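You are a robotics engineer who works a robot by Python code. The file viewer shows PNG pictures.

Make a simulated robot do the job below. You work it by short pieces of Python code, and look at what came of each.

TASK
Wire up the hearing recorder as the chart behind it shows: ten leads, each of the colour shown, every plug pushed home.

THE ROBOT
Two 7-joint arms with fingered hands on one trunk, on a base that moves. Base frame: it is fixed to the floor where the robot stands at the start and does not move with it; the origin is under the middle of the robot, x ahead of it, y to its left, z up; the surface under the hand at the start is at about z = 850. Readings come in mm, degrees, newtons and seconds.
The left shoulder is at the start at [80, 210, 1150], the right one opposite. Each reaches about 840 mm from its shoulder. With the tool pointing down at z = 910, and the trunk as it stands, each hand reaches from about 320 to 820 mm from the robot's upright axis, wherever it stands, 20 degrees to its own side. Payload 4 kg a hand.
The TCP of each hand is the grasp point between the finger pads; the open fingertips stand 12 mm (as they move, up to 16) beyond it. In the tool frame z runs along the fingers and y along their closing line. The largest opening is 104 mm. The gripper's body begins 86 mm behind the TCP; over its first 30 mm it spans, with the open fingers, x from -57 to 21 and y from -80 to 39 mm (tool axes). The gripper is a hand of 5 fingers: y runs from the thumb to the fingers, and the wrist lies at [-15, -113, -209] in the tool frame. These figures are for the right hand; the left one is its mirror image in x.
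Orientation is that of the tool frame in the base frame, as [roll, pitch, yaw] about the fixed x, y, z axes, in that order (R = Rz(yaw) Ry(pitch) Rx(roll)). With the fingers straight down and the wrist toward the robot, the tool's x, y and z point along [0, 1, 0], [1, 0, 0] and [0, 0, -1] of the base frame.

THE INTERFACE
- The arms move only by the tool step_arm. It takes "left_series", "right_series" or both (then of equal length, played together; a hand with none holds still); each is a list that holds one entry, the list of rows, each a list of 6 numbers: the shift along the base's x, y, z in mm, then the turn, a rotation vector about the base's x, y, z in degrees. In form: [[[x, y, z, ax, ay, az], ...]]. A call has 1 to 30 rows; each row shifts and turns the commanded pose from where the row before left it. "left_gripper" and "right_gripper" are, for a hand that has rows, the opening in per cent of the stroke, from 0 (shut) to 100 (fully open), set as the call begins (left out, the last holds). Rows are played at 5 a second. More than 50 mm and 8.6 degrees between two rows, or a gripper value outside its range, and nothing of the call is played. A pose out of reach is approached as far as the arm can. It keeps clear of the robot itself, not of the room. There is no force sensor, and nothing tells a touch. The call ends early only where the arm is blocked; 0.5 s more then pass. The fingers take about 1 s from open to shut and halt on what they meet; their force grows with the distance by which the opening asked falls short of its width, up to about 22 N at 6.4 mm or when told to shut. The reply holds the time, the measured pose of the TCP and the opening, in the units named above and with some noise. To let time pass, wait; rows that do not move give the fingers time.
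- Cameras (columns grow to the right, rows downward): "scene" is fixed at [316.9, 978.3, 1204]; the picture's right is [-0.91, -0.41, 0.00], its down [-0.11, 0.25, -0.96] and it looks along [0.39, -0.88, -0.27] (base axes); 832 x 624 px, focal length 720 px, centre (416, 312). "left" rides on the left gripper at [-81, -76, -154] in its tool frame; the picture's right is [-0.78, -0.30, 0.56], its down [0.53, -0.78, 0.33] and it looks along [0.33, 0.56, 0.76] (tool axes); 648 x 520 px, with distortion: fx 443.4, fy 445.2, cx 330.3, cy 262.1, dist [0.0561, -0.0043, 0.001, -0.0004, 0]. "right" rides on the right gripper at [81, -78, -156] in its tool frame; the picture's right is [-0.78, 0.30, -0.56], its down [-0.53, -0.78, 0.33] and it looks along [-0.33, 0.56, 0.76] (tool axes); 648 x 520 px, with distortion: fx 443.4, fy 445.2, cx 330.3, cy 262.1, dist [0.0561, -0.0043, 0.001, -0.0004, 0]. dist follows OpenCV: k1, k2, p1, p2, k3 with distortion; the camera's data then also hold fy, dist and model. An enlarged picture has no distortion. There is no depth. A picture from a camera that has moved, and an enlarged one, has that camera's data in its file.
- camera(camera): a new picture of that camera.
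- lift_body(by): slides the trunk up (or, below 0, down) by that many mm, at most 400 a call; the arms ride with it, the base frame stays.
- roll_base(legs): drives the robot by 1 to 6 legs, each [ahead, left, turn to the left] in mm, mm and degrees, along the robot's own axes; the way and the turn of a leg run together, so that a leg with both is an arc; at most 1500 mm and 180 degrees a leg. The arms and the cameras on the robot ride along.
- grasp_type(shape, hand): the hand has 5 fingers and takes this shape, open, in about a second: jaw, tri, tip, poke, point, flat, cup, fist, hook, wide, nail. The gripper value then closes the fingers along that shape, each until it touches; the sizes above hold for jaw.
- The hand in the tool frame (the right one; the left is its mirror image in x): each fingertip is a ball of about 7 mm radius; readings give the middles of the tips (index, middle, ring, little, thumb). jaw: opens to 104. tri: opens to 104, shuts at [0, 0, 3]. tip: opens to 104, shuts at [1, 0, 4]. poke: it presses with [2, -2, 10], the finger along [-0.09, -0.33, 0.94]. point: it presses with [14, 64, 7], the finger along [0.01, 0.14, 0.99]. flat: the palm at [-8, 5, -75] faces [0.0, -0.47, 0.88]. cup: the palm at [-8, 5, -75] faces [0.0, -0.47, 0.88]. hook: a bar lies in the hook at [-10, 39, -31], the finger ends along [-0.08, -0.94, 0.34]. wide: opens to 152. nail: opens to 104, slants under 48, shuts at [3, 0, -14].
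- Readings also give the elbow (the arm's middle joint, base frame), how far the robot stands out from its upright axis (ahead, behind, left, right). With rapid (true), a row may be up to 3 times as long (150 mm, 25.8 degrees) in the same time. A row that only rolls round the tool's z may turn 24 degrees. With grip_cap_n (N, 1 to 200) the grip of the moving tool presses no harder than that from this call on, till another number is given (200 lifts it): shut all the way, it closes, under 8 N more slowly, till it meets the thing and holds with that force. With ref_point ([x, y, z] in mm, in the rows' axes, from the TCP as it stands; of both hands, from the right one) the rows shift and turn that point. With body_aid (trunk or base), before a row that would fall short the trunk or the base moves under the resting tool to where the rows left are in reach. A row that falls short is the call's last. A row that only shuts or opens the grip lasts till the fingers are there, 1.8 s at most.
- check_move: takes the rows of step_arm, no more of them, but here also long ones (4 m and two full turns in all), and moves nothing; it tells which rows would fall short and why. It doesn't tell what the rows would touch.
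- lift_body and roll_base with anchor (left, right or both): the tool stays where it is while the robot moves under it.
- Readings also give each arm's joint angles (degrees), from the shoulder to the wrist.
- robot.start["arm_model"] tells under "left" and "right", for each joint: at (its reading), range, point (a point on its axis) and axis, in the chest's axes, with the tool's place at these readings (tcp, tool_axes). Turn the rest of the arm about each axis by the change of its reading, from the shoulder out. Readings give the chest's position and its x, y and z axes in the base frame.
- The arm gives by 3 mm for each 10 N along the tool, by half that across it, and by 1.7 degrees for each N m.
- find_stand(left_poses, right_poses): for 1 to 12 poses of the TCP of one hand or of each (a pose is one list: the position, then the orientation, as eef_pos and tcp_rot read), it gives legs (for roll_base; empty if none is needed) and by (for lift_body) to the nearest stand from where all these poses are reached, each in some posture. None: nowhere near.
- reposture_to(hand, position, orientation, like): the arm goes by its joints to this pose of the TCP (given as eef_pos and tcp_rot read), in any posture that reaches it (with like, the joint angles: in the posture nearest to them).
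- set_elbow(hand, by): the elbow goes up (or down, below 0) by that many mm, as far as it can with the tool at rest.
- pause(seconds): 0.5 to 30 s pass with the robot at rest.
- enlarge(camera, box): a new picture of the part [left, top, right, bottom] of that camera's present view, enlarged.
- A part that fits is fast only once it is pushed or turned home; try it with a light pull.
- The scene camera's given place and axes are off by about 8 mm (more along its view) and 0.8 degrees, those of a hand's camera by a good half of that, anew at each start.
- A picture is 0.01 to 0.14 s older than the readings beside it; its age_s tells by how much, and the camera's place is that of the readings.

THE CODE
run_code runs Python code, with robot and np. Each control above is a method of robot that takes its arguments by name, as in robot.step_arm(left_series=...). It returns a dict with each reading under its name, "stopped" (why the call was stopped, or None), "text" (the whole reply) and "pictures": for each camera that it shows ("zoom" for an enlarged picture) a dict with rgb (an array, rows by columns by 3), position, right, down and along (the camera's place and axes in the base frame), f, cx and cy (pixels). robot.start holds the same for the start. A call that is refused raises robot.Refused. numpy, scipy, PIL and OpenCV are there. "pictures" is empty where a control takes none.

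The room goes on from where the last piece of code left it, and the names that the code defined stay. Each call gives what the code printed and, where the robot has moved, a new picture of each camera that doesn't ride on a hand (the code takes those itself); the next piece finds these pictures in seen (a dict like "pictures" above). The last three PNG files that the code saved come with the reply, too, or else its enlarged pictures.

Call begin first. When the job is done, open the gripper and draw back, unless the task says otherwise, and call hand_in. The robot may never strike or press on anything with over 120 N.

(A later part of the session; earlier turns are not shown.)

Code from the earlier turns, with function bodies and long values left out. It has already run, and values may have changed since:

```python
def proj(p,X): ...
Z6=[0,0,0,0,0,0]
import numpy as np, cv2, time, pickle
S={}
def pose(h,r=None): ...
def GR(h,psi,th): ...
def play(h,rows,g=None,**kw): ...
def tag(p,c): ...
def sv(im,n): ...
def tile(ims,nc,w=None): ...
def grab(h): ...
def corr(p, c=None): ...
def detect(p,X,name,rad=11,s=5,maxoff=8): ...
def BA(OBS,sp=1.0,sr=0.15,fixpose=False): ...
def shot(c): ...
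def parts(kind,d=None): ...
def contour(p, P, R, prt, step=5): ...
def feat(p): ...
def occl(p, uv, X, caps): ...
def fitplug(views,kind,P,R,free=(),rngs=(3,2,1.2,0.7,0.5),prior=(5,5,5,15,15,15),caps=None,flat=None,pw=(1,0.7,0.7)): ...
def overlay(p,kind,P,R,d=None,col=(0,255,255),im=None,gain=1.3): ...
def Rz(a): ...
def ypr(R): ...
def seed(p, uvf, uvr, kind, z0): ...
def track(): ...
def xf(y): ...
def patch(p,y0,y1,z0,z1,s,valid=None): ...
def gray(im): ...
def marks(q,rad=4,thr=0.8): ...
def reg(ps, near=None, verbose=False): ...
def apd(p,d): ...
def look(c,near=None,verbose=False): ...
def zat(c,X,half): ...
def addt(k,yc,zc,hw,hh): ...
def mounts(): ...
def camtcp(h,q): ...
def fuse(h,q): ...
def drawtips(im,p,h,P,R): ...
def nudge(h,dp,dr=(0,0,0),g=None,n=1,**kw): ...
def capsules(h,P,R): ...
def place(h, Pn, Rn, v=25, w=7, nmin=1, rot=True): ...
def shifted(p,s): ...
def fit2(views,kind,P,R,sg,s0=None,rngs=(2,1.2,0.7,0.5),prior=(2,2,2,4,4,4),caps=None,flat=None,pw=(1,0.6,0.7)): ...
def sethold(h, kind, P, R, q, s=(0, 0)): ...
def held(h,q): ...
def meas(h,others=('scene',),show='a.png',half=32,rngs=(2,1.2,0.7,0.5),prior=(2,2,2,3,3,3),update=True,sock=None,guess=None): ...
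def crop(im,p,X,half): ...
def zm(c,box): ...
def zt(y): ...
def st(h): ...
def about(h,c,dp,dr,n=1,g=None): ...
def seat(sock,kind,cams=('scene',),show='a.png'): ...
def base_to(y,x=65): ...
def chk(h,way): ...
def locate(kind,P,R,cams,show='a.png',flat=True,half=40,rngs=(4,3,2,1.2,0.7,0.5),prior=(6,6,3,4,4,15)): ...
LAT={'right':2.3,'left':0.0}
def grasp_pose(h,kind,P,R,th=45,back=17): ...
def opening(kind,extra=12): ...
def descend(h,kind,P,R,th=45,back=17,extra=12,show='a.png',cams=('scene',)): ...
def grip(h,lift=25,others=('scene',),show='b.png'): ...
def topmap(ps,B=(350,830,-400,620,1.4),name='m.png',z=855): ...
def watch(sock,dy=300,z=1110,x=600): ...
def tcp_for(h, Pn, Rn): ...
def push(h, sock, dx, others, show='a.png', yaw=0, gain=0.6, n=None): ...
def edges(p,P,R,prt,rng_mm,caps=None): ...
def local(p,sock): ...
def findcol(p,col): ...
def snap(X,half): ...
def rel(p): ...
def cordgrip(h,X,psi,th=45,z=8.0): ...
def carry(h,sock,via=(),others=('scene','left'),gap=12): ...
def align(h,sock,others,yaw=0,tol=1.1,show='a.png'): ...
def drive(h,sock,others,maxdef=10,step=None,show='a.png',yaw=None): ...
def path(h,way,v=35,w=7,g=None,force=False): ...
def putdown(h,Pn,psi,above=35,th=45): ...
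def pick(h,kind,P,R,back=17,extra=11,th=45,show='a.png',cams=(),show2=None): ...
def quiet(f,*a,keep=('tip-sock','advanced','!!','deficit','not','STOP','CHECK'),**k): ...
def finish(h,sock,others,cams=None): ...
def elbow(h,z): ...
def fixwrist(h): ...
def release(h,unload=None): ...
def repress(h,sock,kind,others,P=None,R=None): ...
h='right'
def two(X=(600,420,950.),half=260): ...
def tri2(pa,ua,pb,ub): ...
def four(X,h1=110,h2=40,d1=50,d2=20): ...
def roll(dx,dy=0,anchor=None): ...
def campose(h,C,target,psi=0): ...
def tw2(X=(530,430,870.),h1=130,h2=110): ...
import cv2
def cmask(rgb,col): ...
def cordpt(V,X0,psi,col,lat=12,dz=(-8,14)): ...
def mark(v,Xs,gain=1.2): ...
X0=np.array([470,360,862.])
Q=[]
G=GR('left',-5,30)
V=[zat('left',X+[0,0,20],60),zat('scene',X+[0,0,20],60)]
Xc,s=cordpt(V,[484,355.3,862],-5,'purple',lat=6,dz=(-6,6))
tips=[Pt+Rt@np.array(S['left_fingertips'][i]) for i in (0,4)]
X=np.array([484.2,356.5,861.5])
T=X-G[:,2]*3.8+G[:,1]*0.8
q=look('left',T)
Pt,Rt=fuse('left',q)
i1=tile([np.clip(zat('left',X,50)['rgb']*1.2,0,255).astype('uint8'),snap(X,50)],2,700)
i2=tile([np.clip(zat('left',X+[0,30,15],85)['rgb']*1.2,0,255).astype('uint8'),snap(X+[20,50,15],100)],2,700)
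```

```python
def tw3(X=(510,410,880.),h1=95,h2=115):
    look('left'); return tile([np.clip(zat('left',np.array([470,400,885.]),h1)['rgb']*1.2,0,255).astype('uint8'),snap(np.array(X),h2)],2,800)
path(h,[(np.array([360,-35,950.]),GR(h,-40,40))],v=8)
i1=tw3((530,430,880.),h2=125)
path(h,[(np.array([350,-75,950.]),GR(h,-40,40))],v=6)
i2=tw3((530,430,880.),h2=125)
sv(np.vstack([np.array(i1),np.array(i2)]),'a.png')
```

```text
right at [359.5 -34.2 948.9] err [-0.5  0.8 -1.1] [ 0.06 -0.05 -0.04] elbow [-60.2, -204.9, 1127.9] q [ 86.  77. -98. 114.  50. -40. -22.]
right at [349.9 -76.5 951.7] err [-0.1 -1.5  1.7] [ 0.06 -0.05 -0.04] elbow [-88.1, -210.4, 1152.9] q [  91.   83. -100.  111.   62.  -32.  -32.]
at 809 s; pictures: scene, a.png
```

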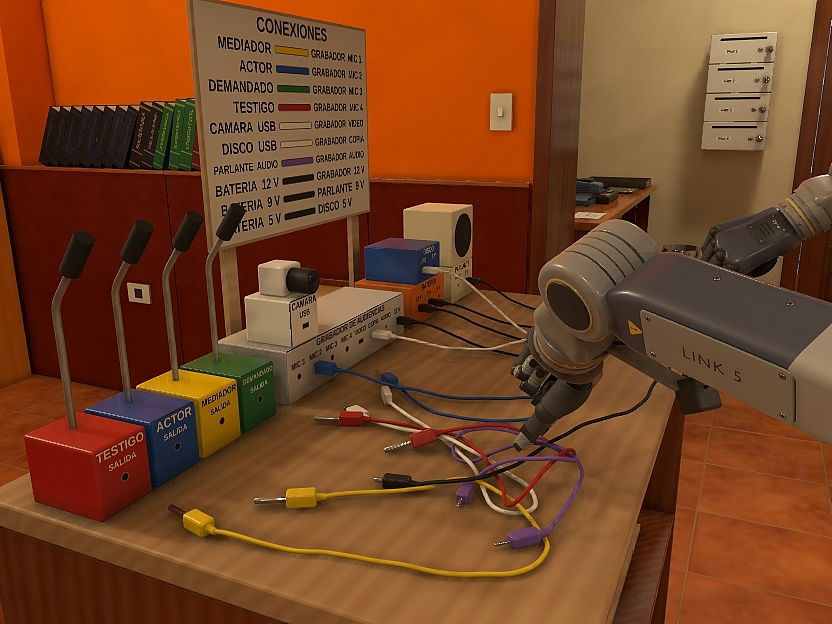

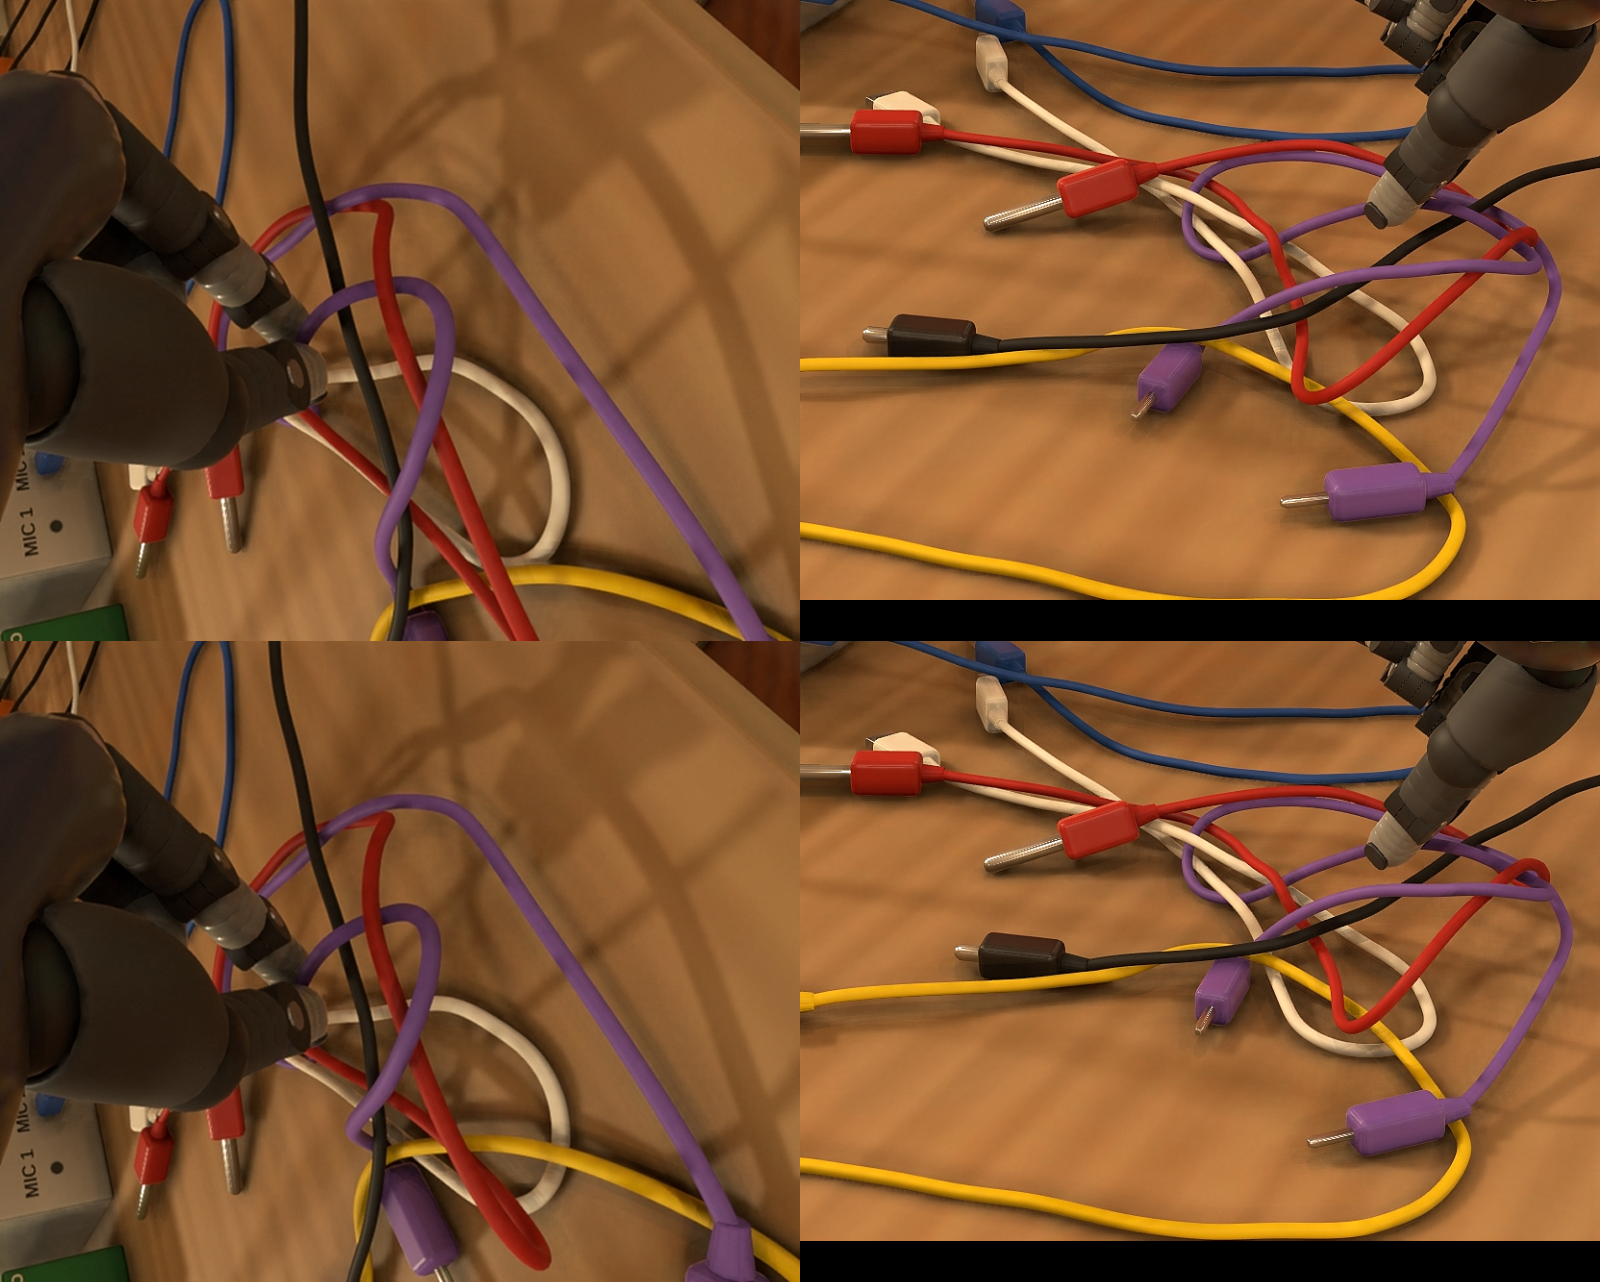

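```python
nudge('left',[5,8,15],n=4)
path(h,[(np.array([345,-110,960.]),GR(h,-40,40))],v=6)
i1=tw3((510,410,885.),h2=100)
path(h,[(np.array([340,-140,965.]),GR(h,-40,40))],v=6)
i2=tw3((510,410,885.),h2=100)
sv(np.vstack([np.array(i1),np.array(i2)]),'a.png')
```

```text
right at [ 344.8 -108.   959.2] err [-0.2  2.  -0.8] [ 0.06 -0.05 -0.04] elbow [-106.0, -210.6, 1175.9] q [  94.   87. -101.  108.   75.  -28.  -44.]
right at [ 340.3 -140.1  964. ] err [ 0.3 -0.1 -1. ] [ 0.06 -0.05 -0.04] elbow [-121.3, -206.2, 1181.2] q [ 97.  89. -99. 104.  89. -29. -58.]
at 814 s; pictures: scene, a.png
```

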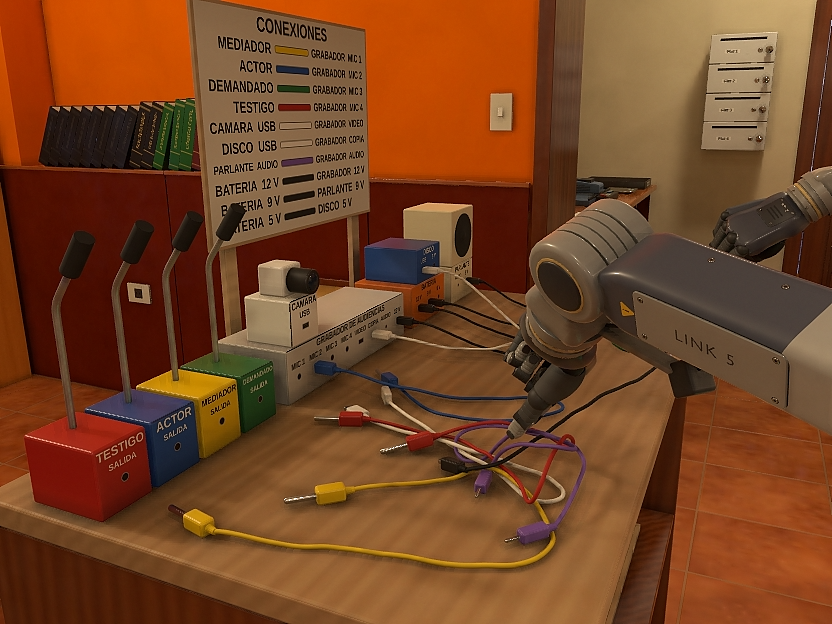

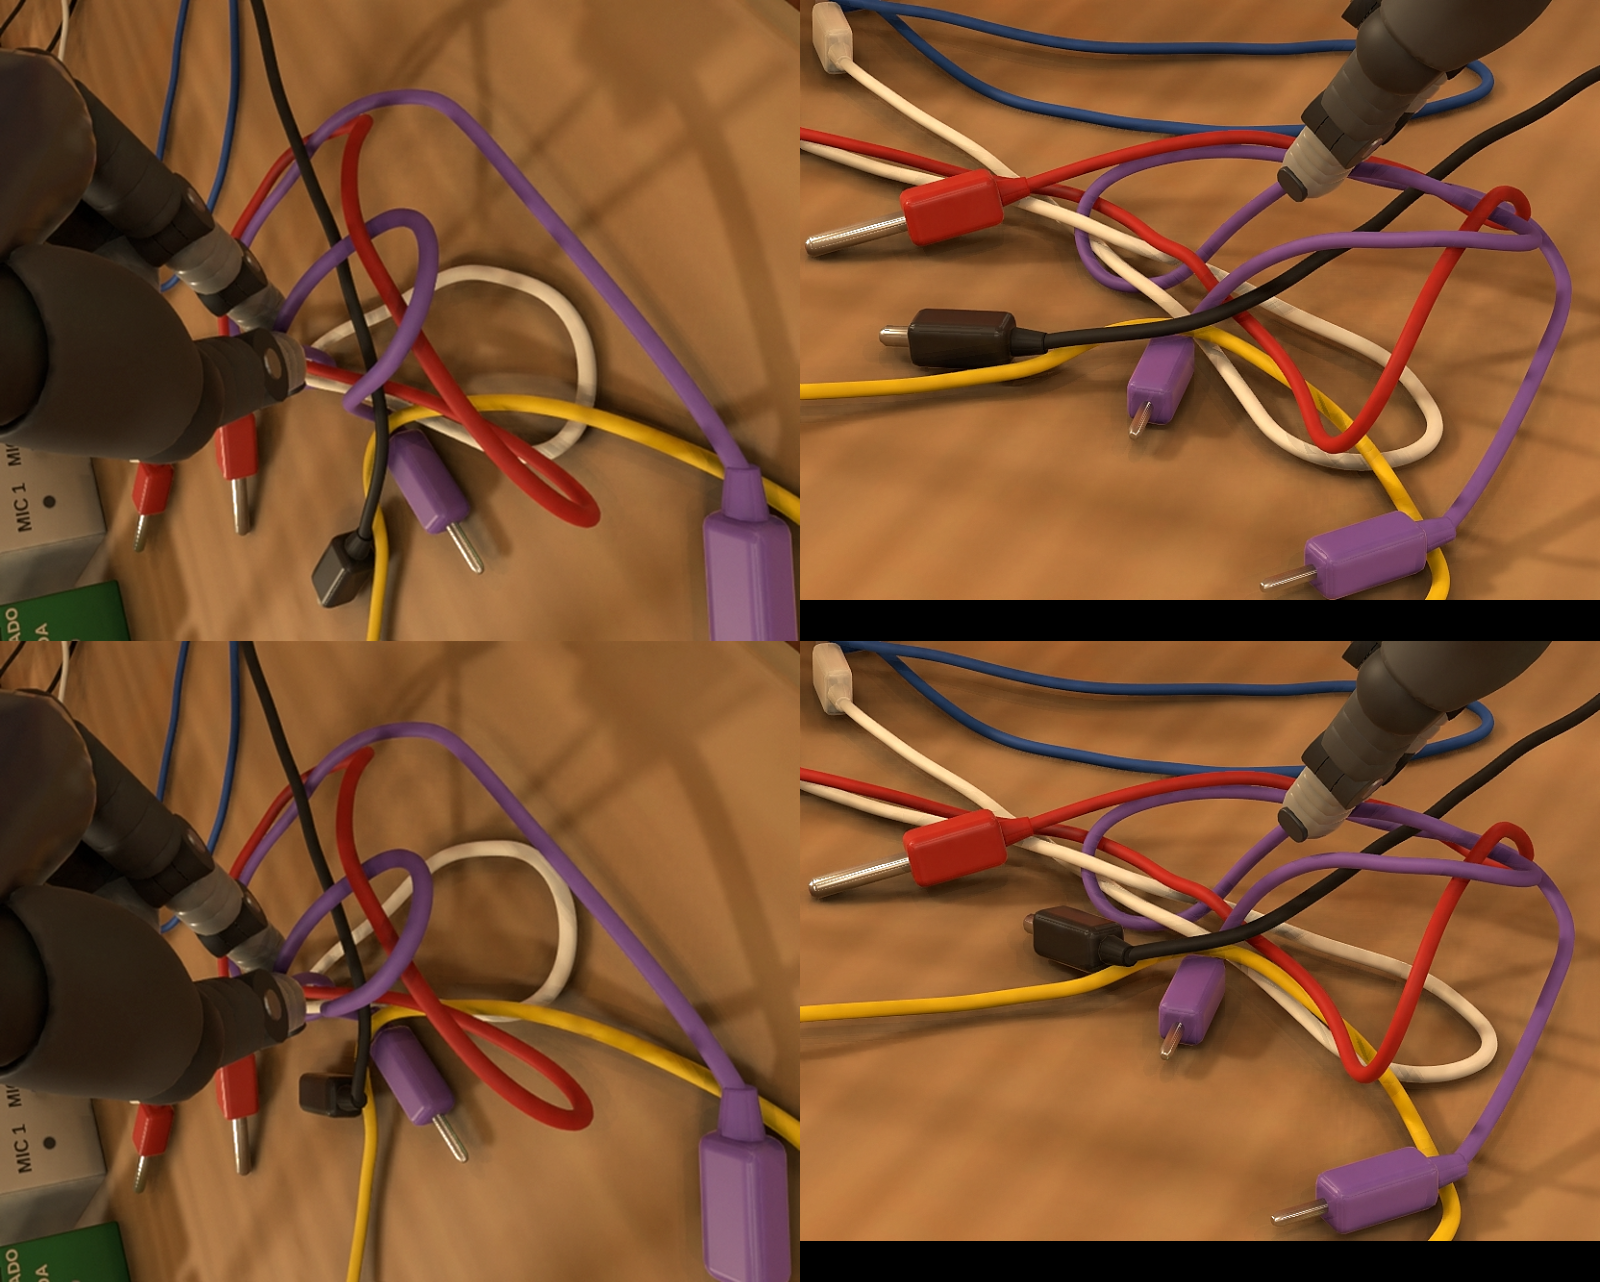

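```python
nudge(h,[-4,-22,3],n=4); i1=tw3((505,390,890.),h1=75,h2=80)
nudge(h,[-4,-22,3],n=4); i2=tw3((505,390,890.),h1=75,h2=80)
sv(np.vstack([np.array(i1),np.array(i2)]),'a.png')
```

```text
at 817 s; pictures: scene, a.png
```

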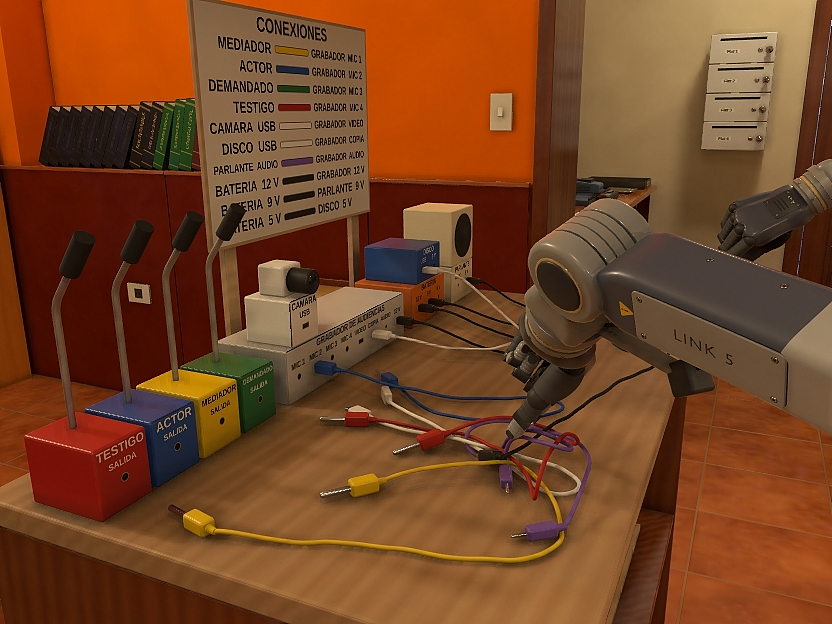

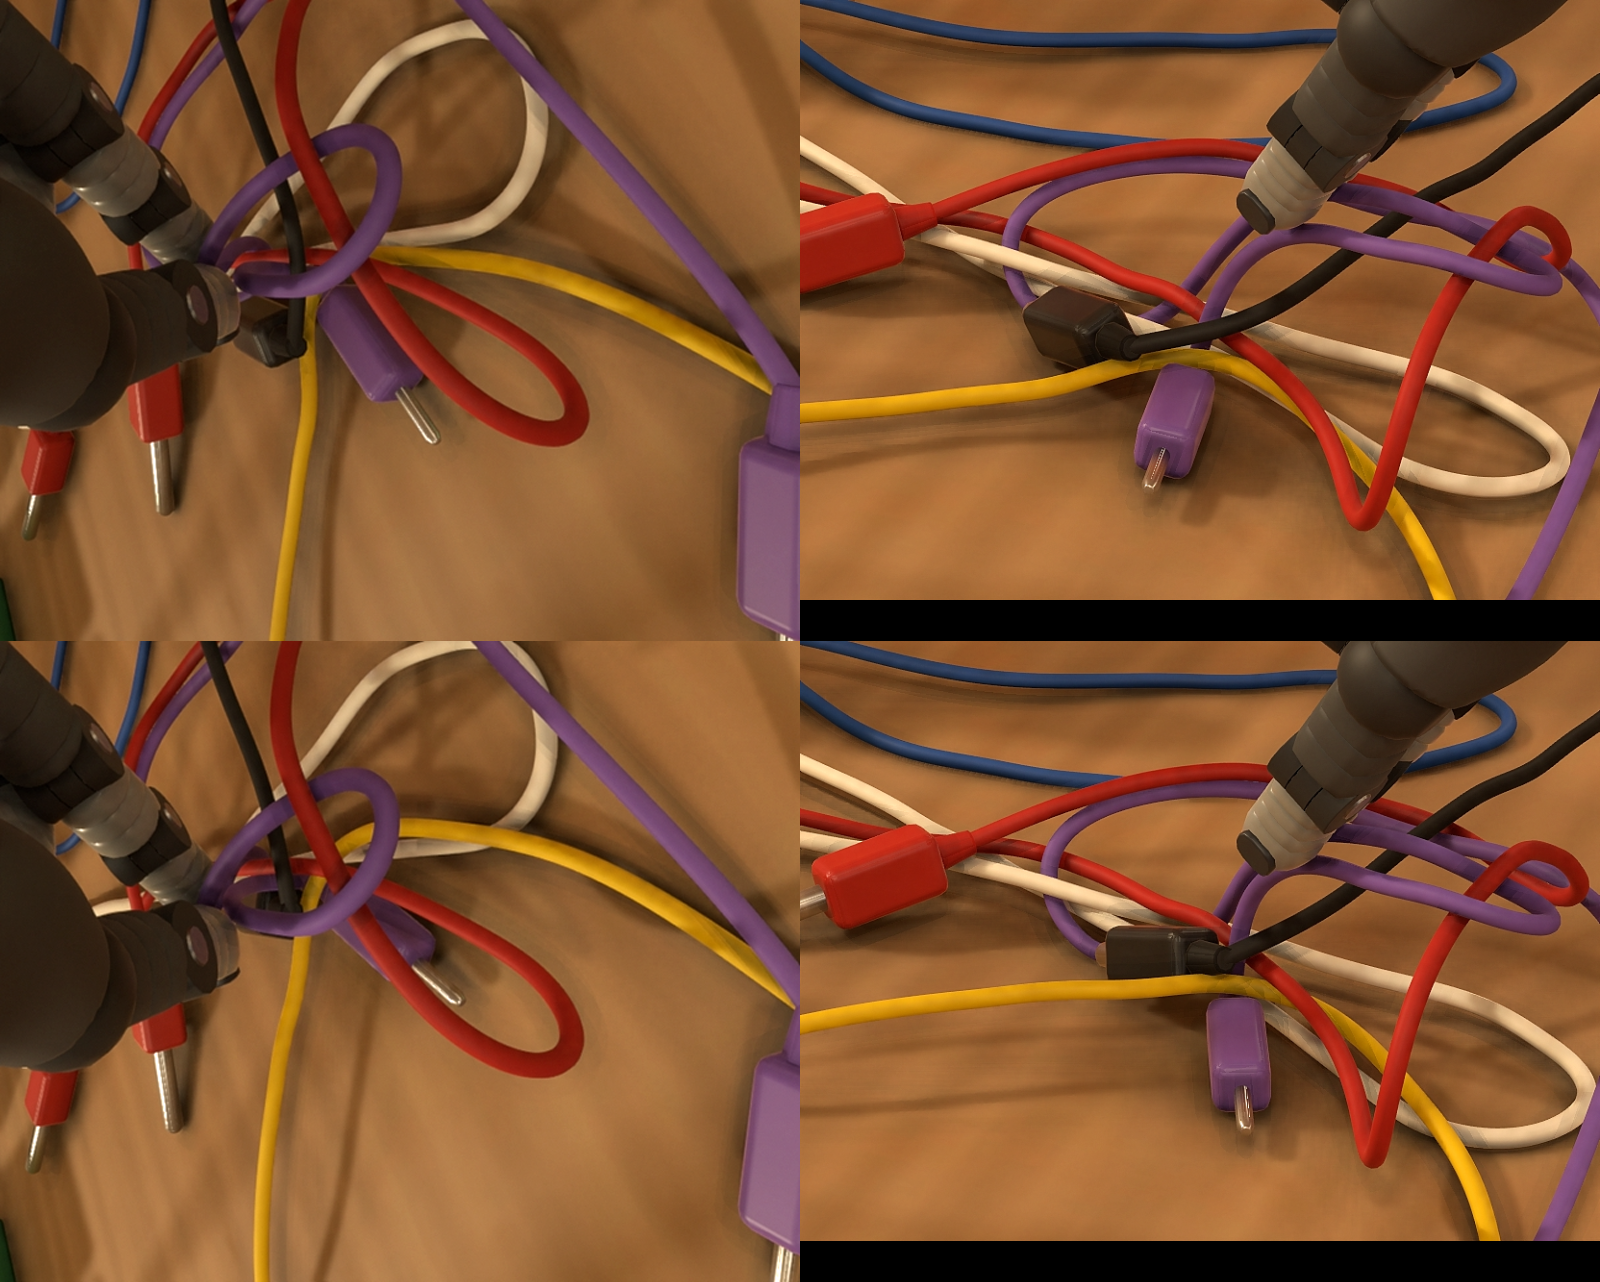

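```python
print(pose(h)[0],pose('left')[0])
nudge(h,[-60,22,0],n=8); i1=tw3((495,380,890.),h1=65,h2=65)
nudge(h,[-6,-15,0],n=4); i2=tw3((495,380,890.),h1=65,h2=65)
print(S['right_elbow'],S['right_joint angles'])
sv(np.vstack([np.array(i1),np.array(i2)]),'a.png')
```

```text
[ 332.7 -184.2  971.3] [488.1 372.8 914.3]
[-73.5, -65.8, 928.3] [87.9, 33.7, -36.1, 108.0, 61.9, -91.6, -86.7]
at 823 s; pictures: scene, a.png
```

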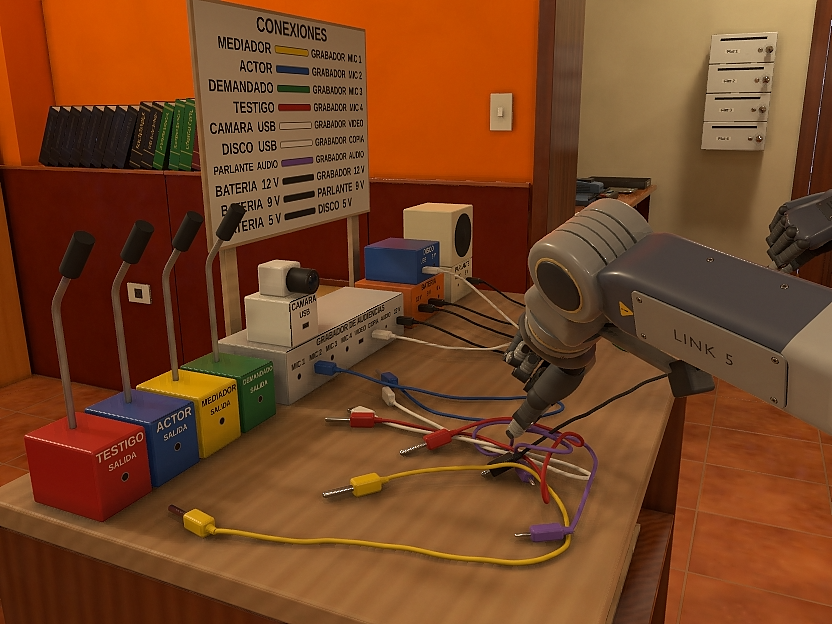

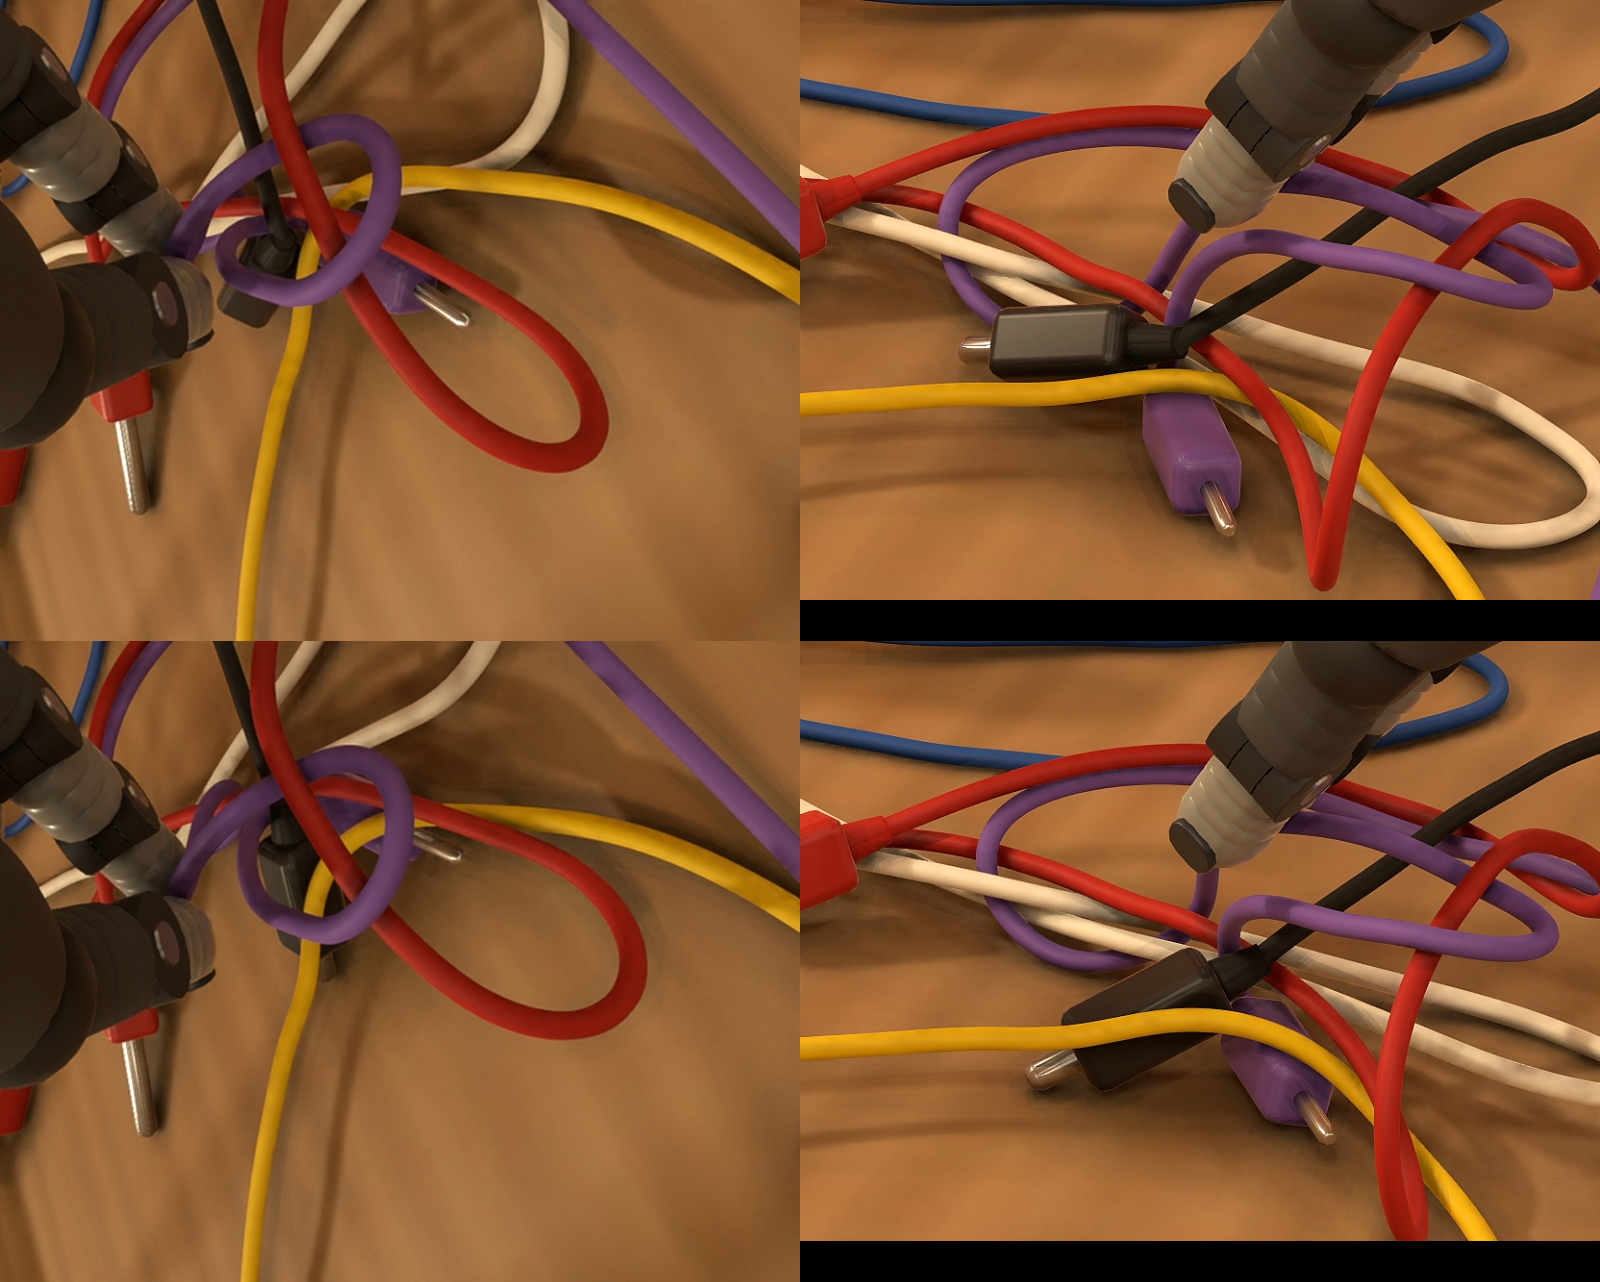

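```python
nudge(h,[-12,-11,3],n=4); i1=tw3((485,370,890.),h1=65,h2=65)
nudge(h,[-12,-11,3],n=4); i2=tw3((485,370,890.),h1=65,h2=65)
sv(np.vstack([np.array(i1),np.array(i2)]),'a.png')
```

```text
at 827 s; pictures: scene, a.png
```

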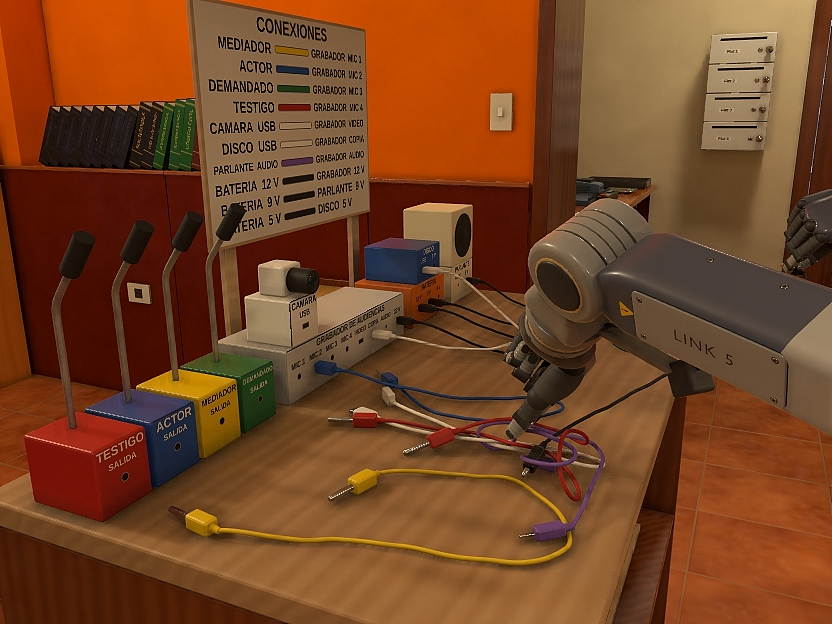

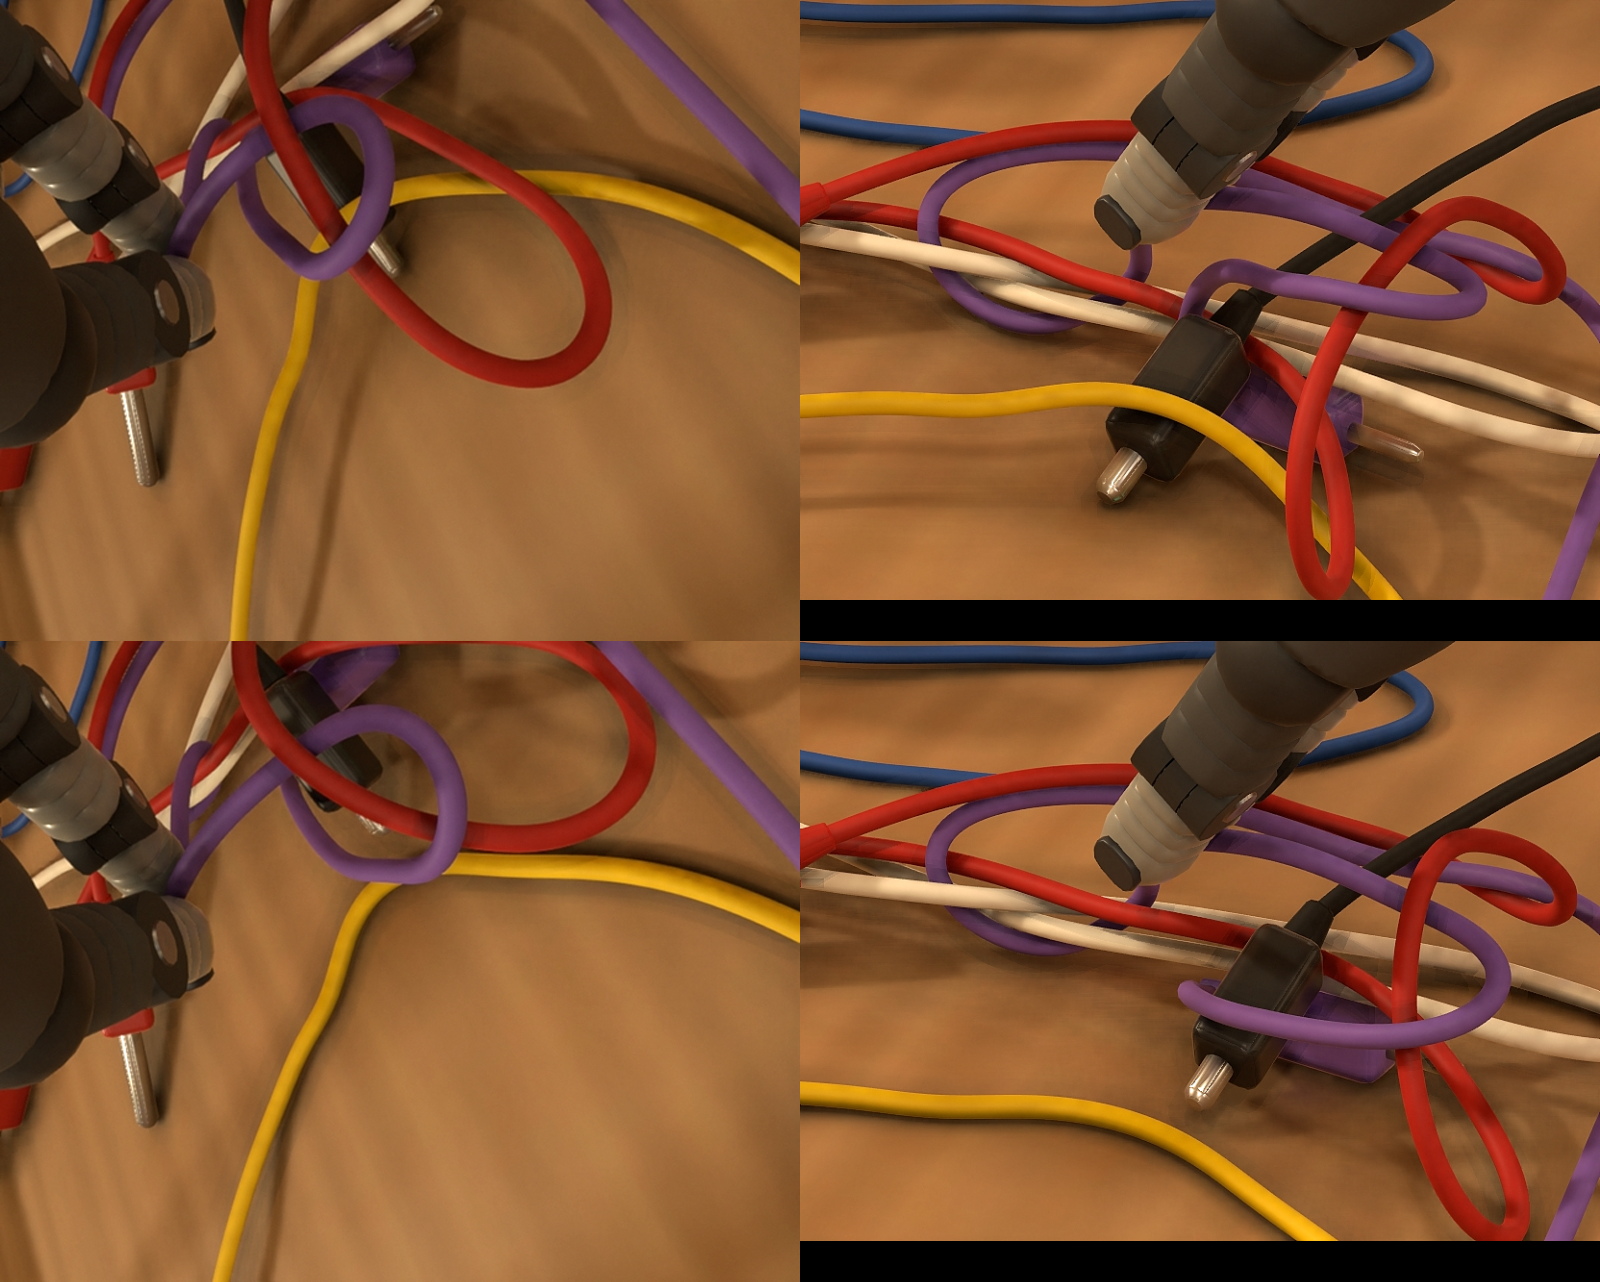

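```python
nudge('left',[5,14,3],n=4)
nudge(h,[-8,-8,5],n=3); i1=tw3((475,350,890.),h1=85,h2=70)
nudge(h,[-10,-10,8],n=4); i2=tw3((475,350,890.),h1=85,h2=70)
sv(np.vstack([np.array(i1),np.array(i2)]),'a.png')
```

```text
at 832 s; pictures: scene, a.png
```

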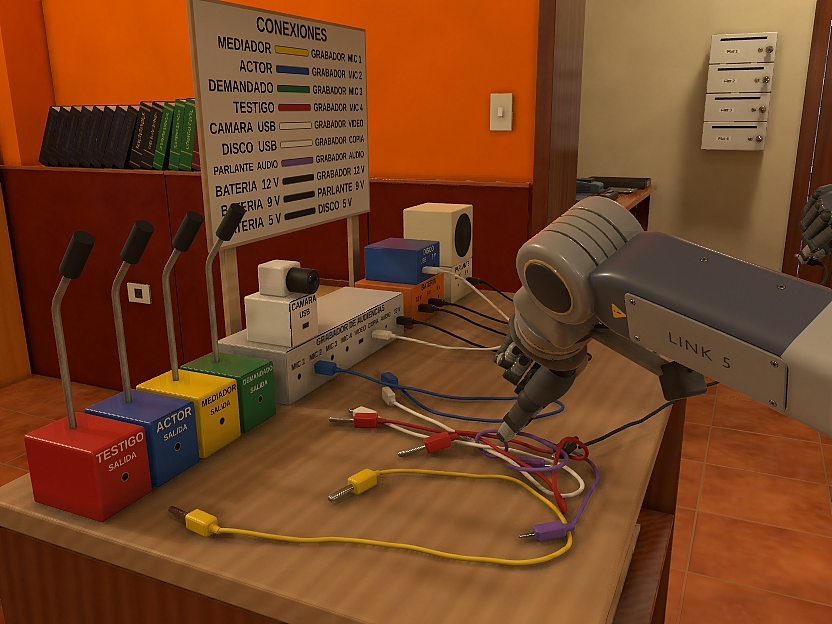

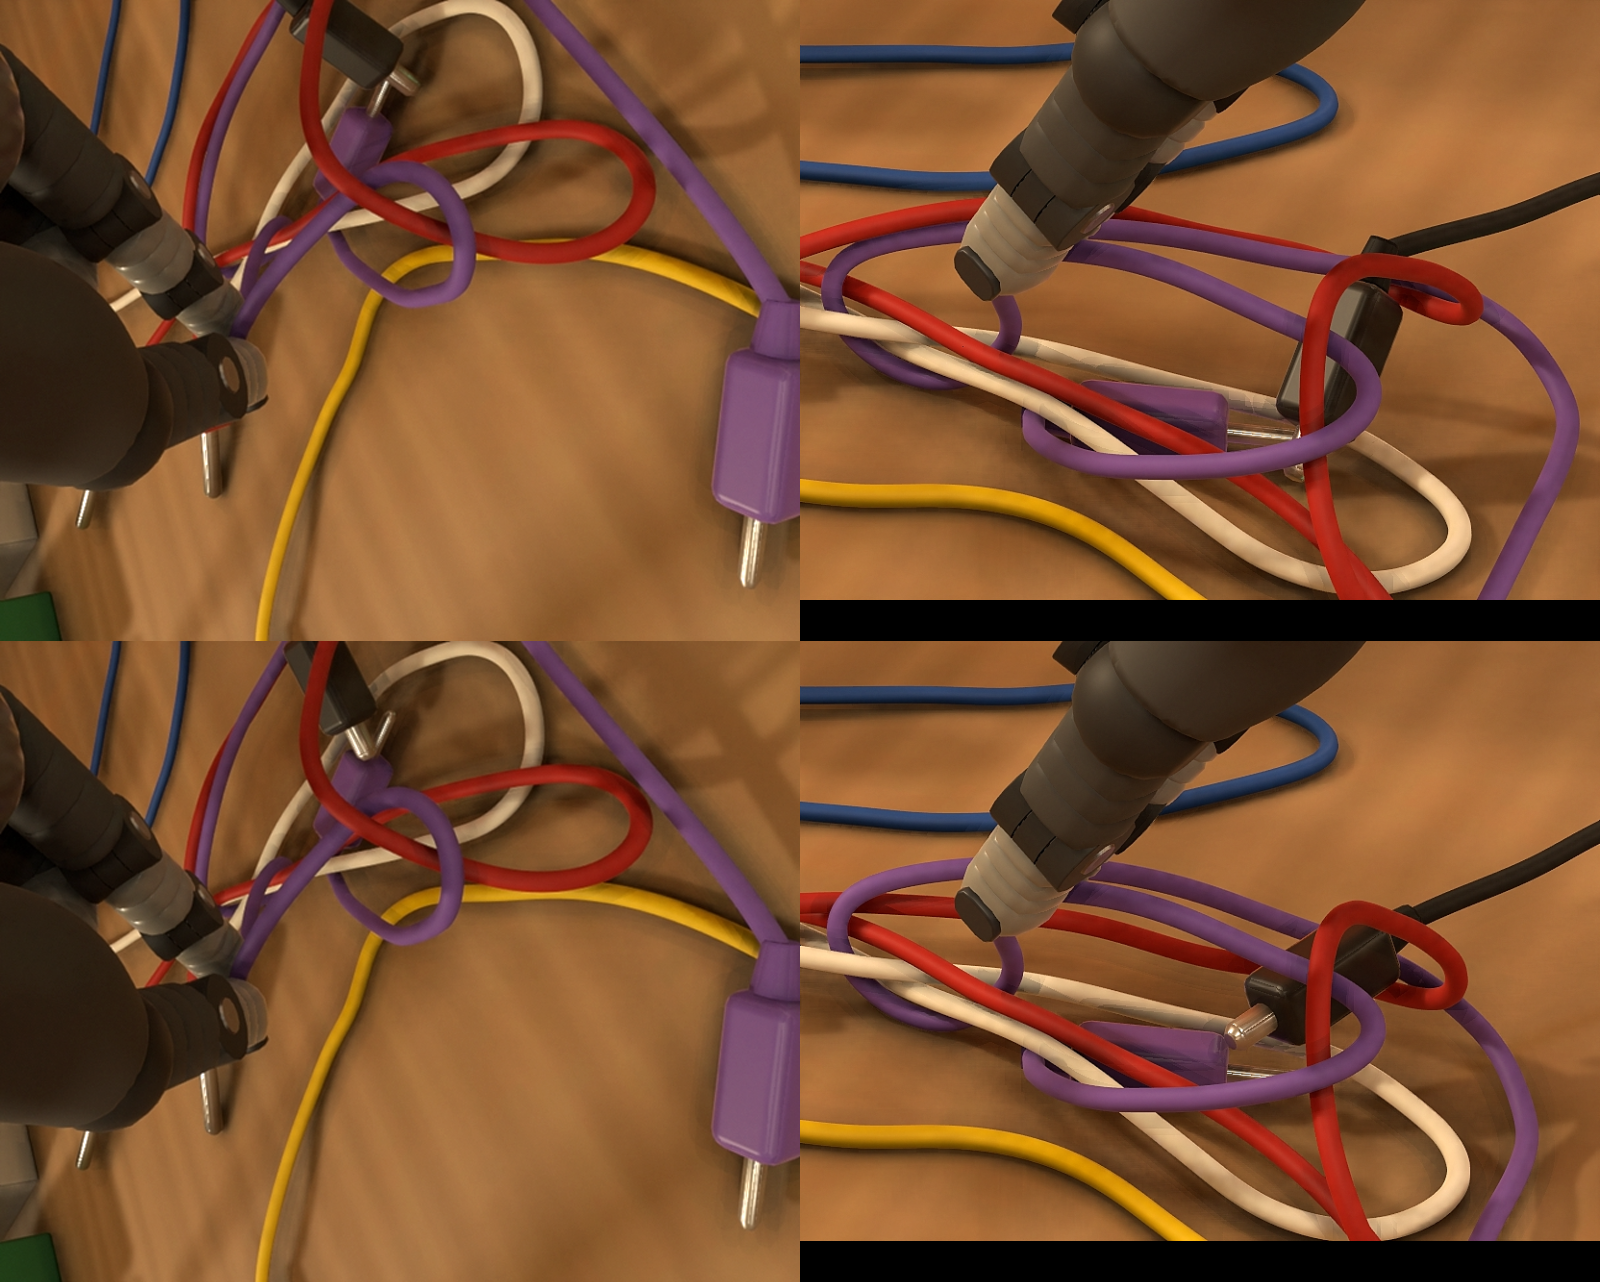

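```python
print(pose(h)[0])
path(h,[(np.array([320,-205,1110.]),GR(h,-35,55)),(np.array([440,-125,1260.]),GR(h,-20,80)),(np.array([480,-30,1375.]),GR(h,-10,95))],v=20)
i1=tw3((475,330,900.),h1=110,h2=130)
sv(i1,'a.png')
```

```text
[ 224.5 -217.2  990. ]
right at [ 478.5  -31.3 1374.6] err [-1.5 -1.3 -0.4] [-0.05  0.01 -0.  ] elbow [120.5, -134.9, 1107.4] q [  49.   78.  -23.   84.   78.  -60. -105.]
at 841 s; pictures: scene, a.png
```

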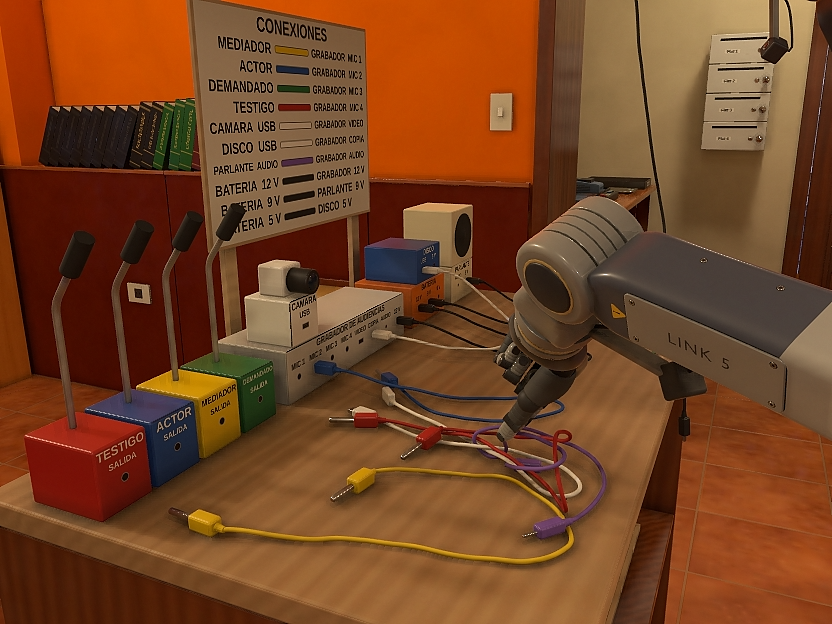

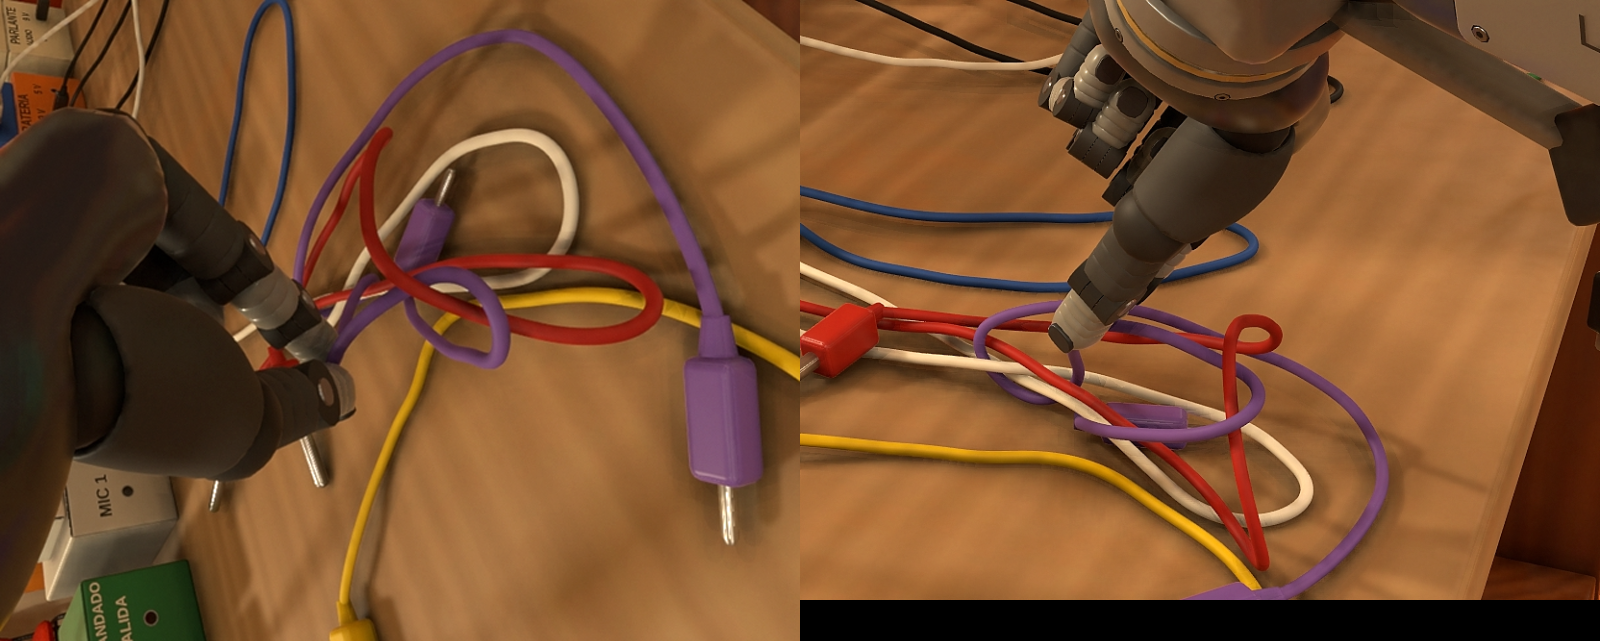

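```python
path(h,[(np.array([350,-40,1385.]),GR(h,-5,100))],v=20)
robot.pause(seconds=1.5)
path(h,[(np.array([350,-40,1545.]),GR(h,0,100))],v=20)
path(h,[(np.array([470,-50,1545.]),GR(h,0,100))],v=12)
print(S['right_gripper_width'])
look('left'); X=np.array([500,380,875.])
sv(tile([np.clip(zat('left',X,70)['rgb']*1.2,0,255).astype('uint8'),snap(X,80)],2,900),'a.png')
```

```text
right at [ 350.8  -39.8 1386.8] err [0.8 0.2 1.8] [ 0.15 -0.11  0.31] elbow [65.3, -155.8, 1071.3] q [  61.   72.  -13.  102.   92.  -69. -103.]
right at [ 350.9  -40.  1545.5] err [0.9 0.  0.5] [-0.16 -0.2  -0.41] elbow [145.5, -120.6, 1226.1] q [  45.  102.    5.   72.   82.  -86. -104.]
right at [ 469.1  -48.8 1543.9] err [-0.9  1.2 -1.1] [-0.17  0.   -0.12] elbow [174.9, -80.2, 1246.3] q [  35.  106.    6.   48.   74.  -79. -123.]
7.6
at 853 s; pictures: scene, a.png
```

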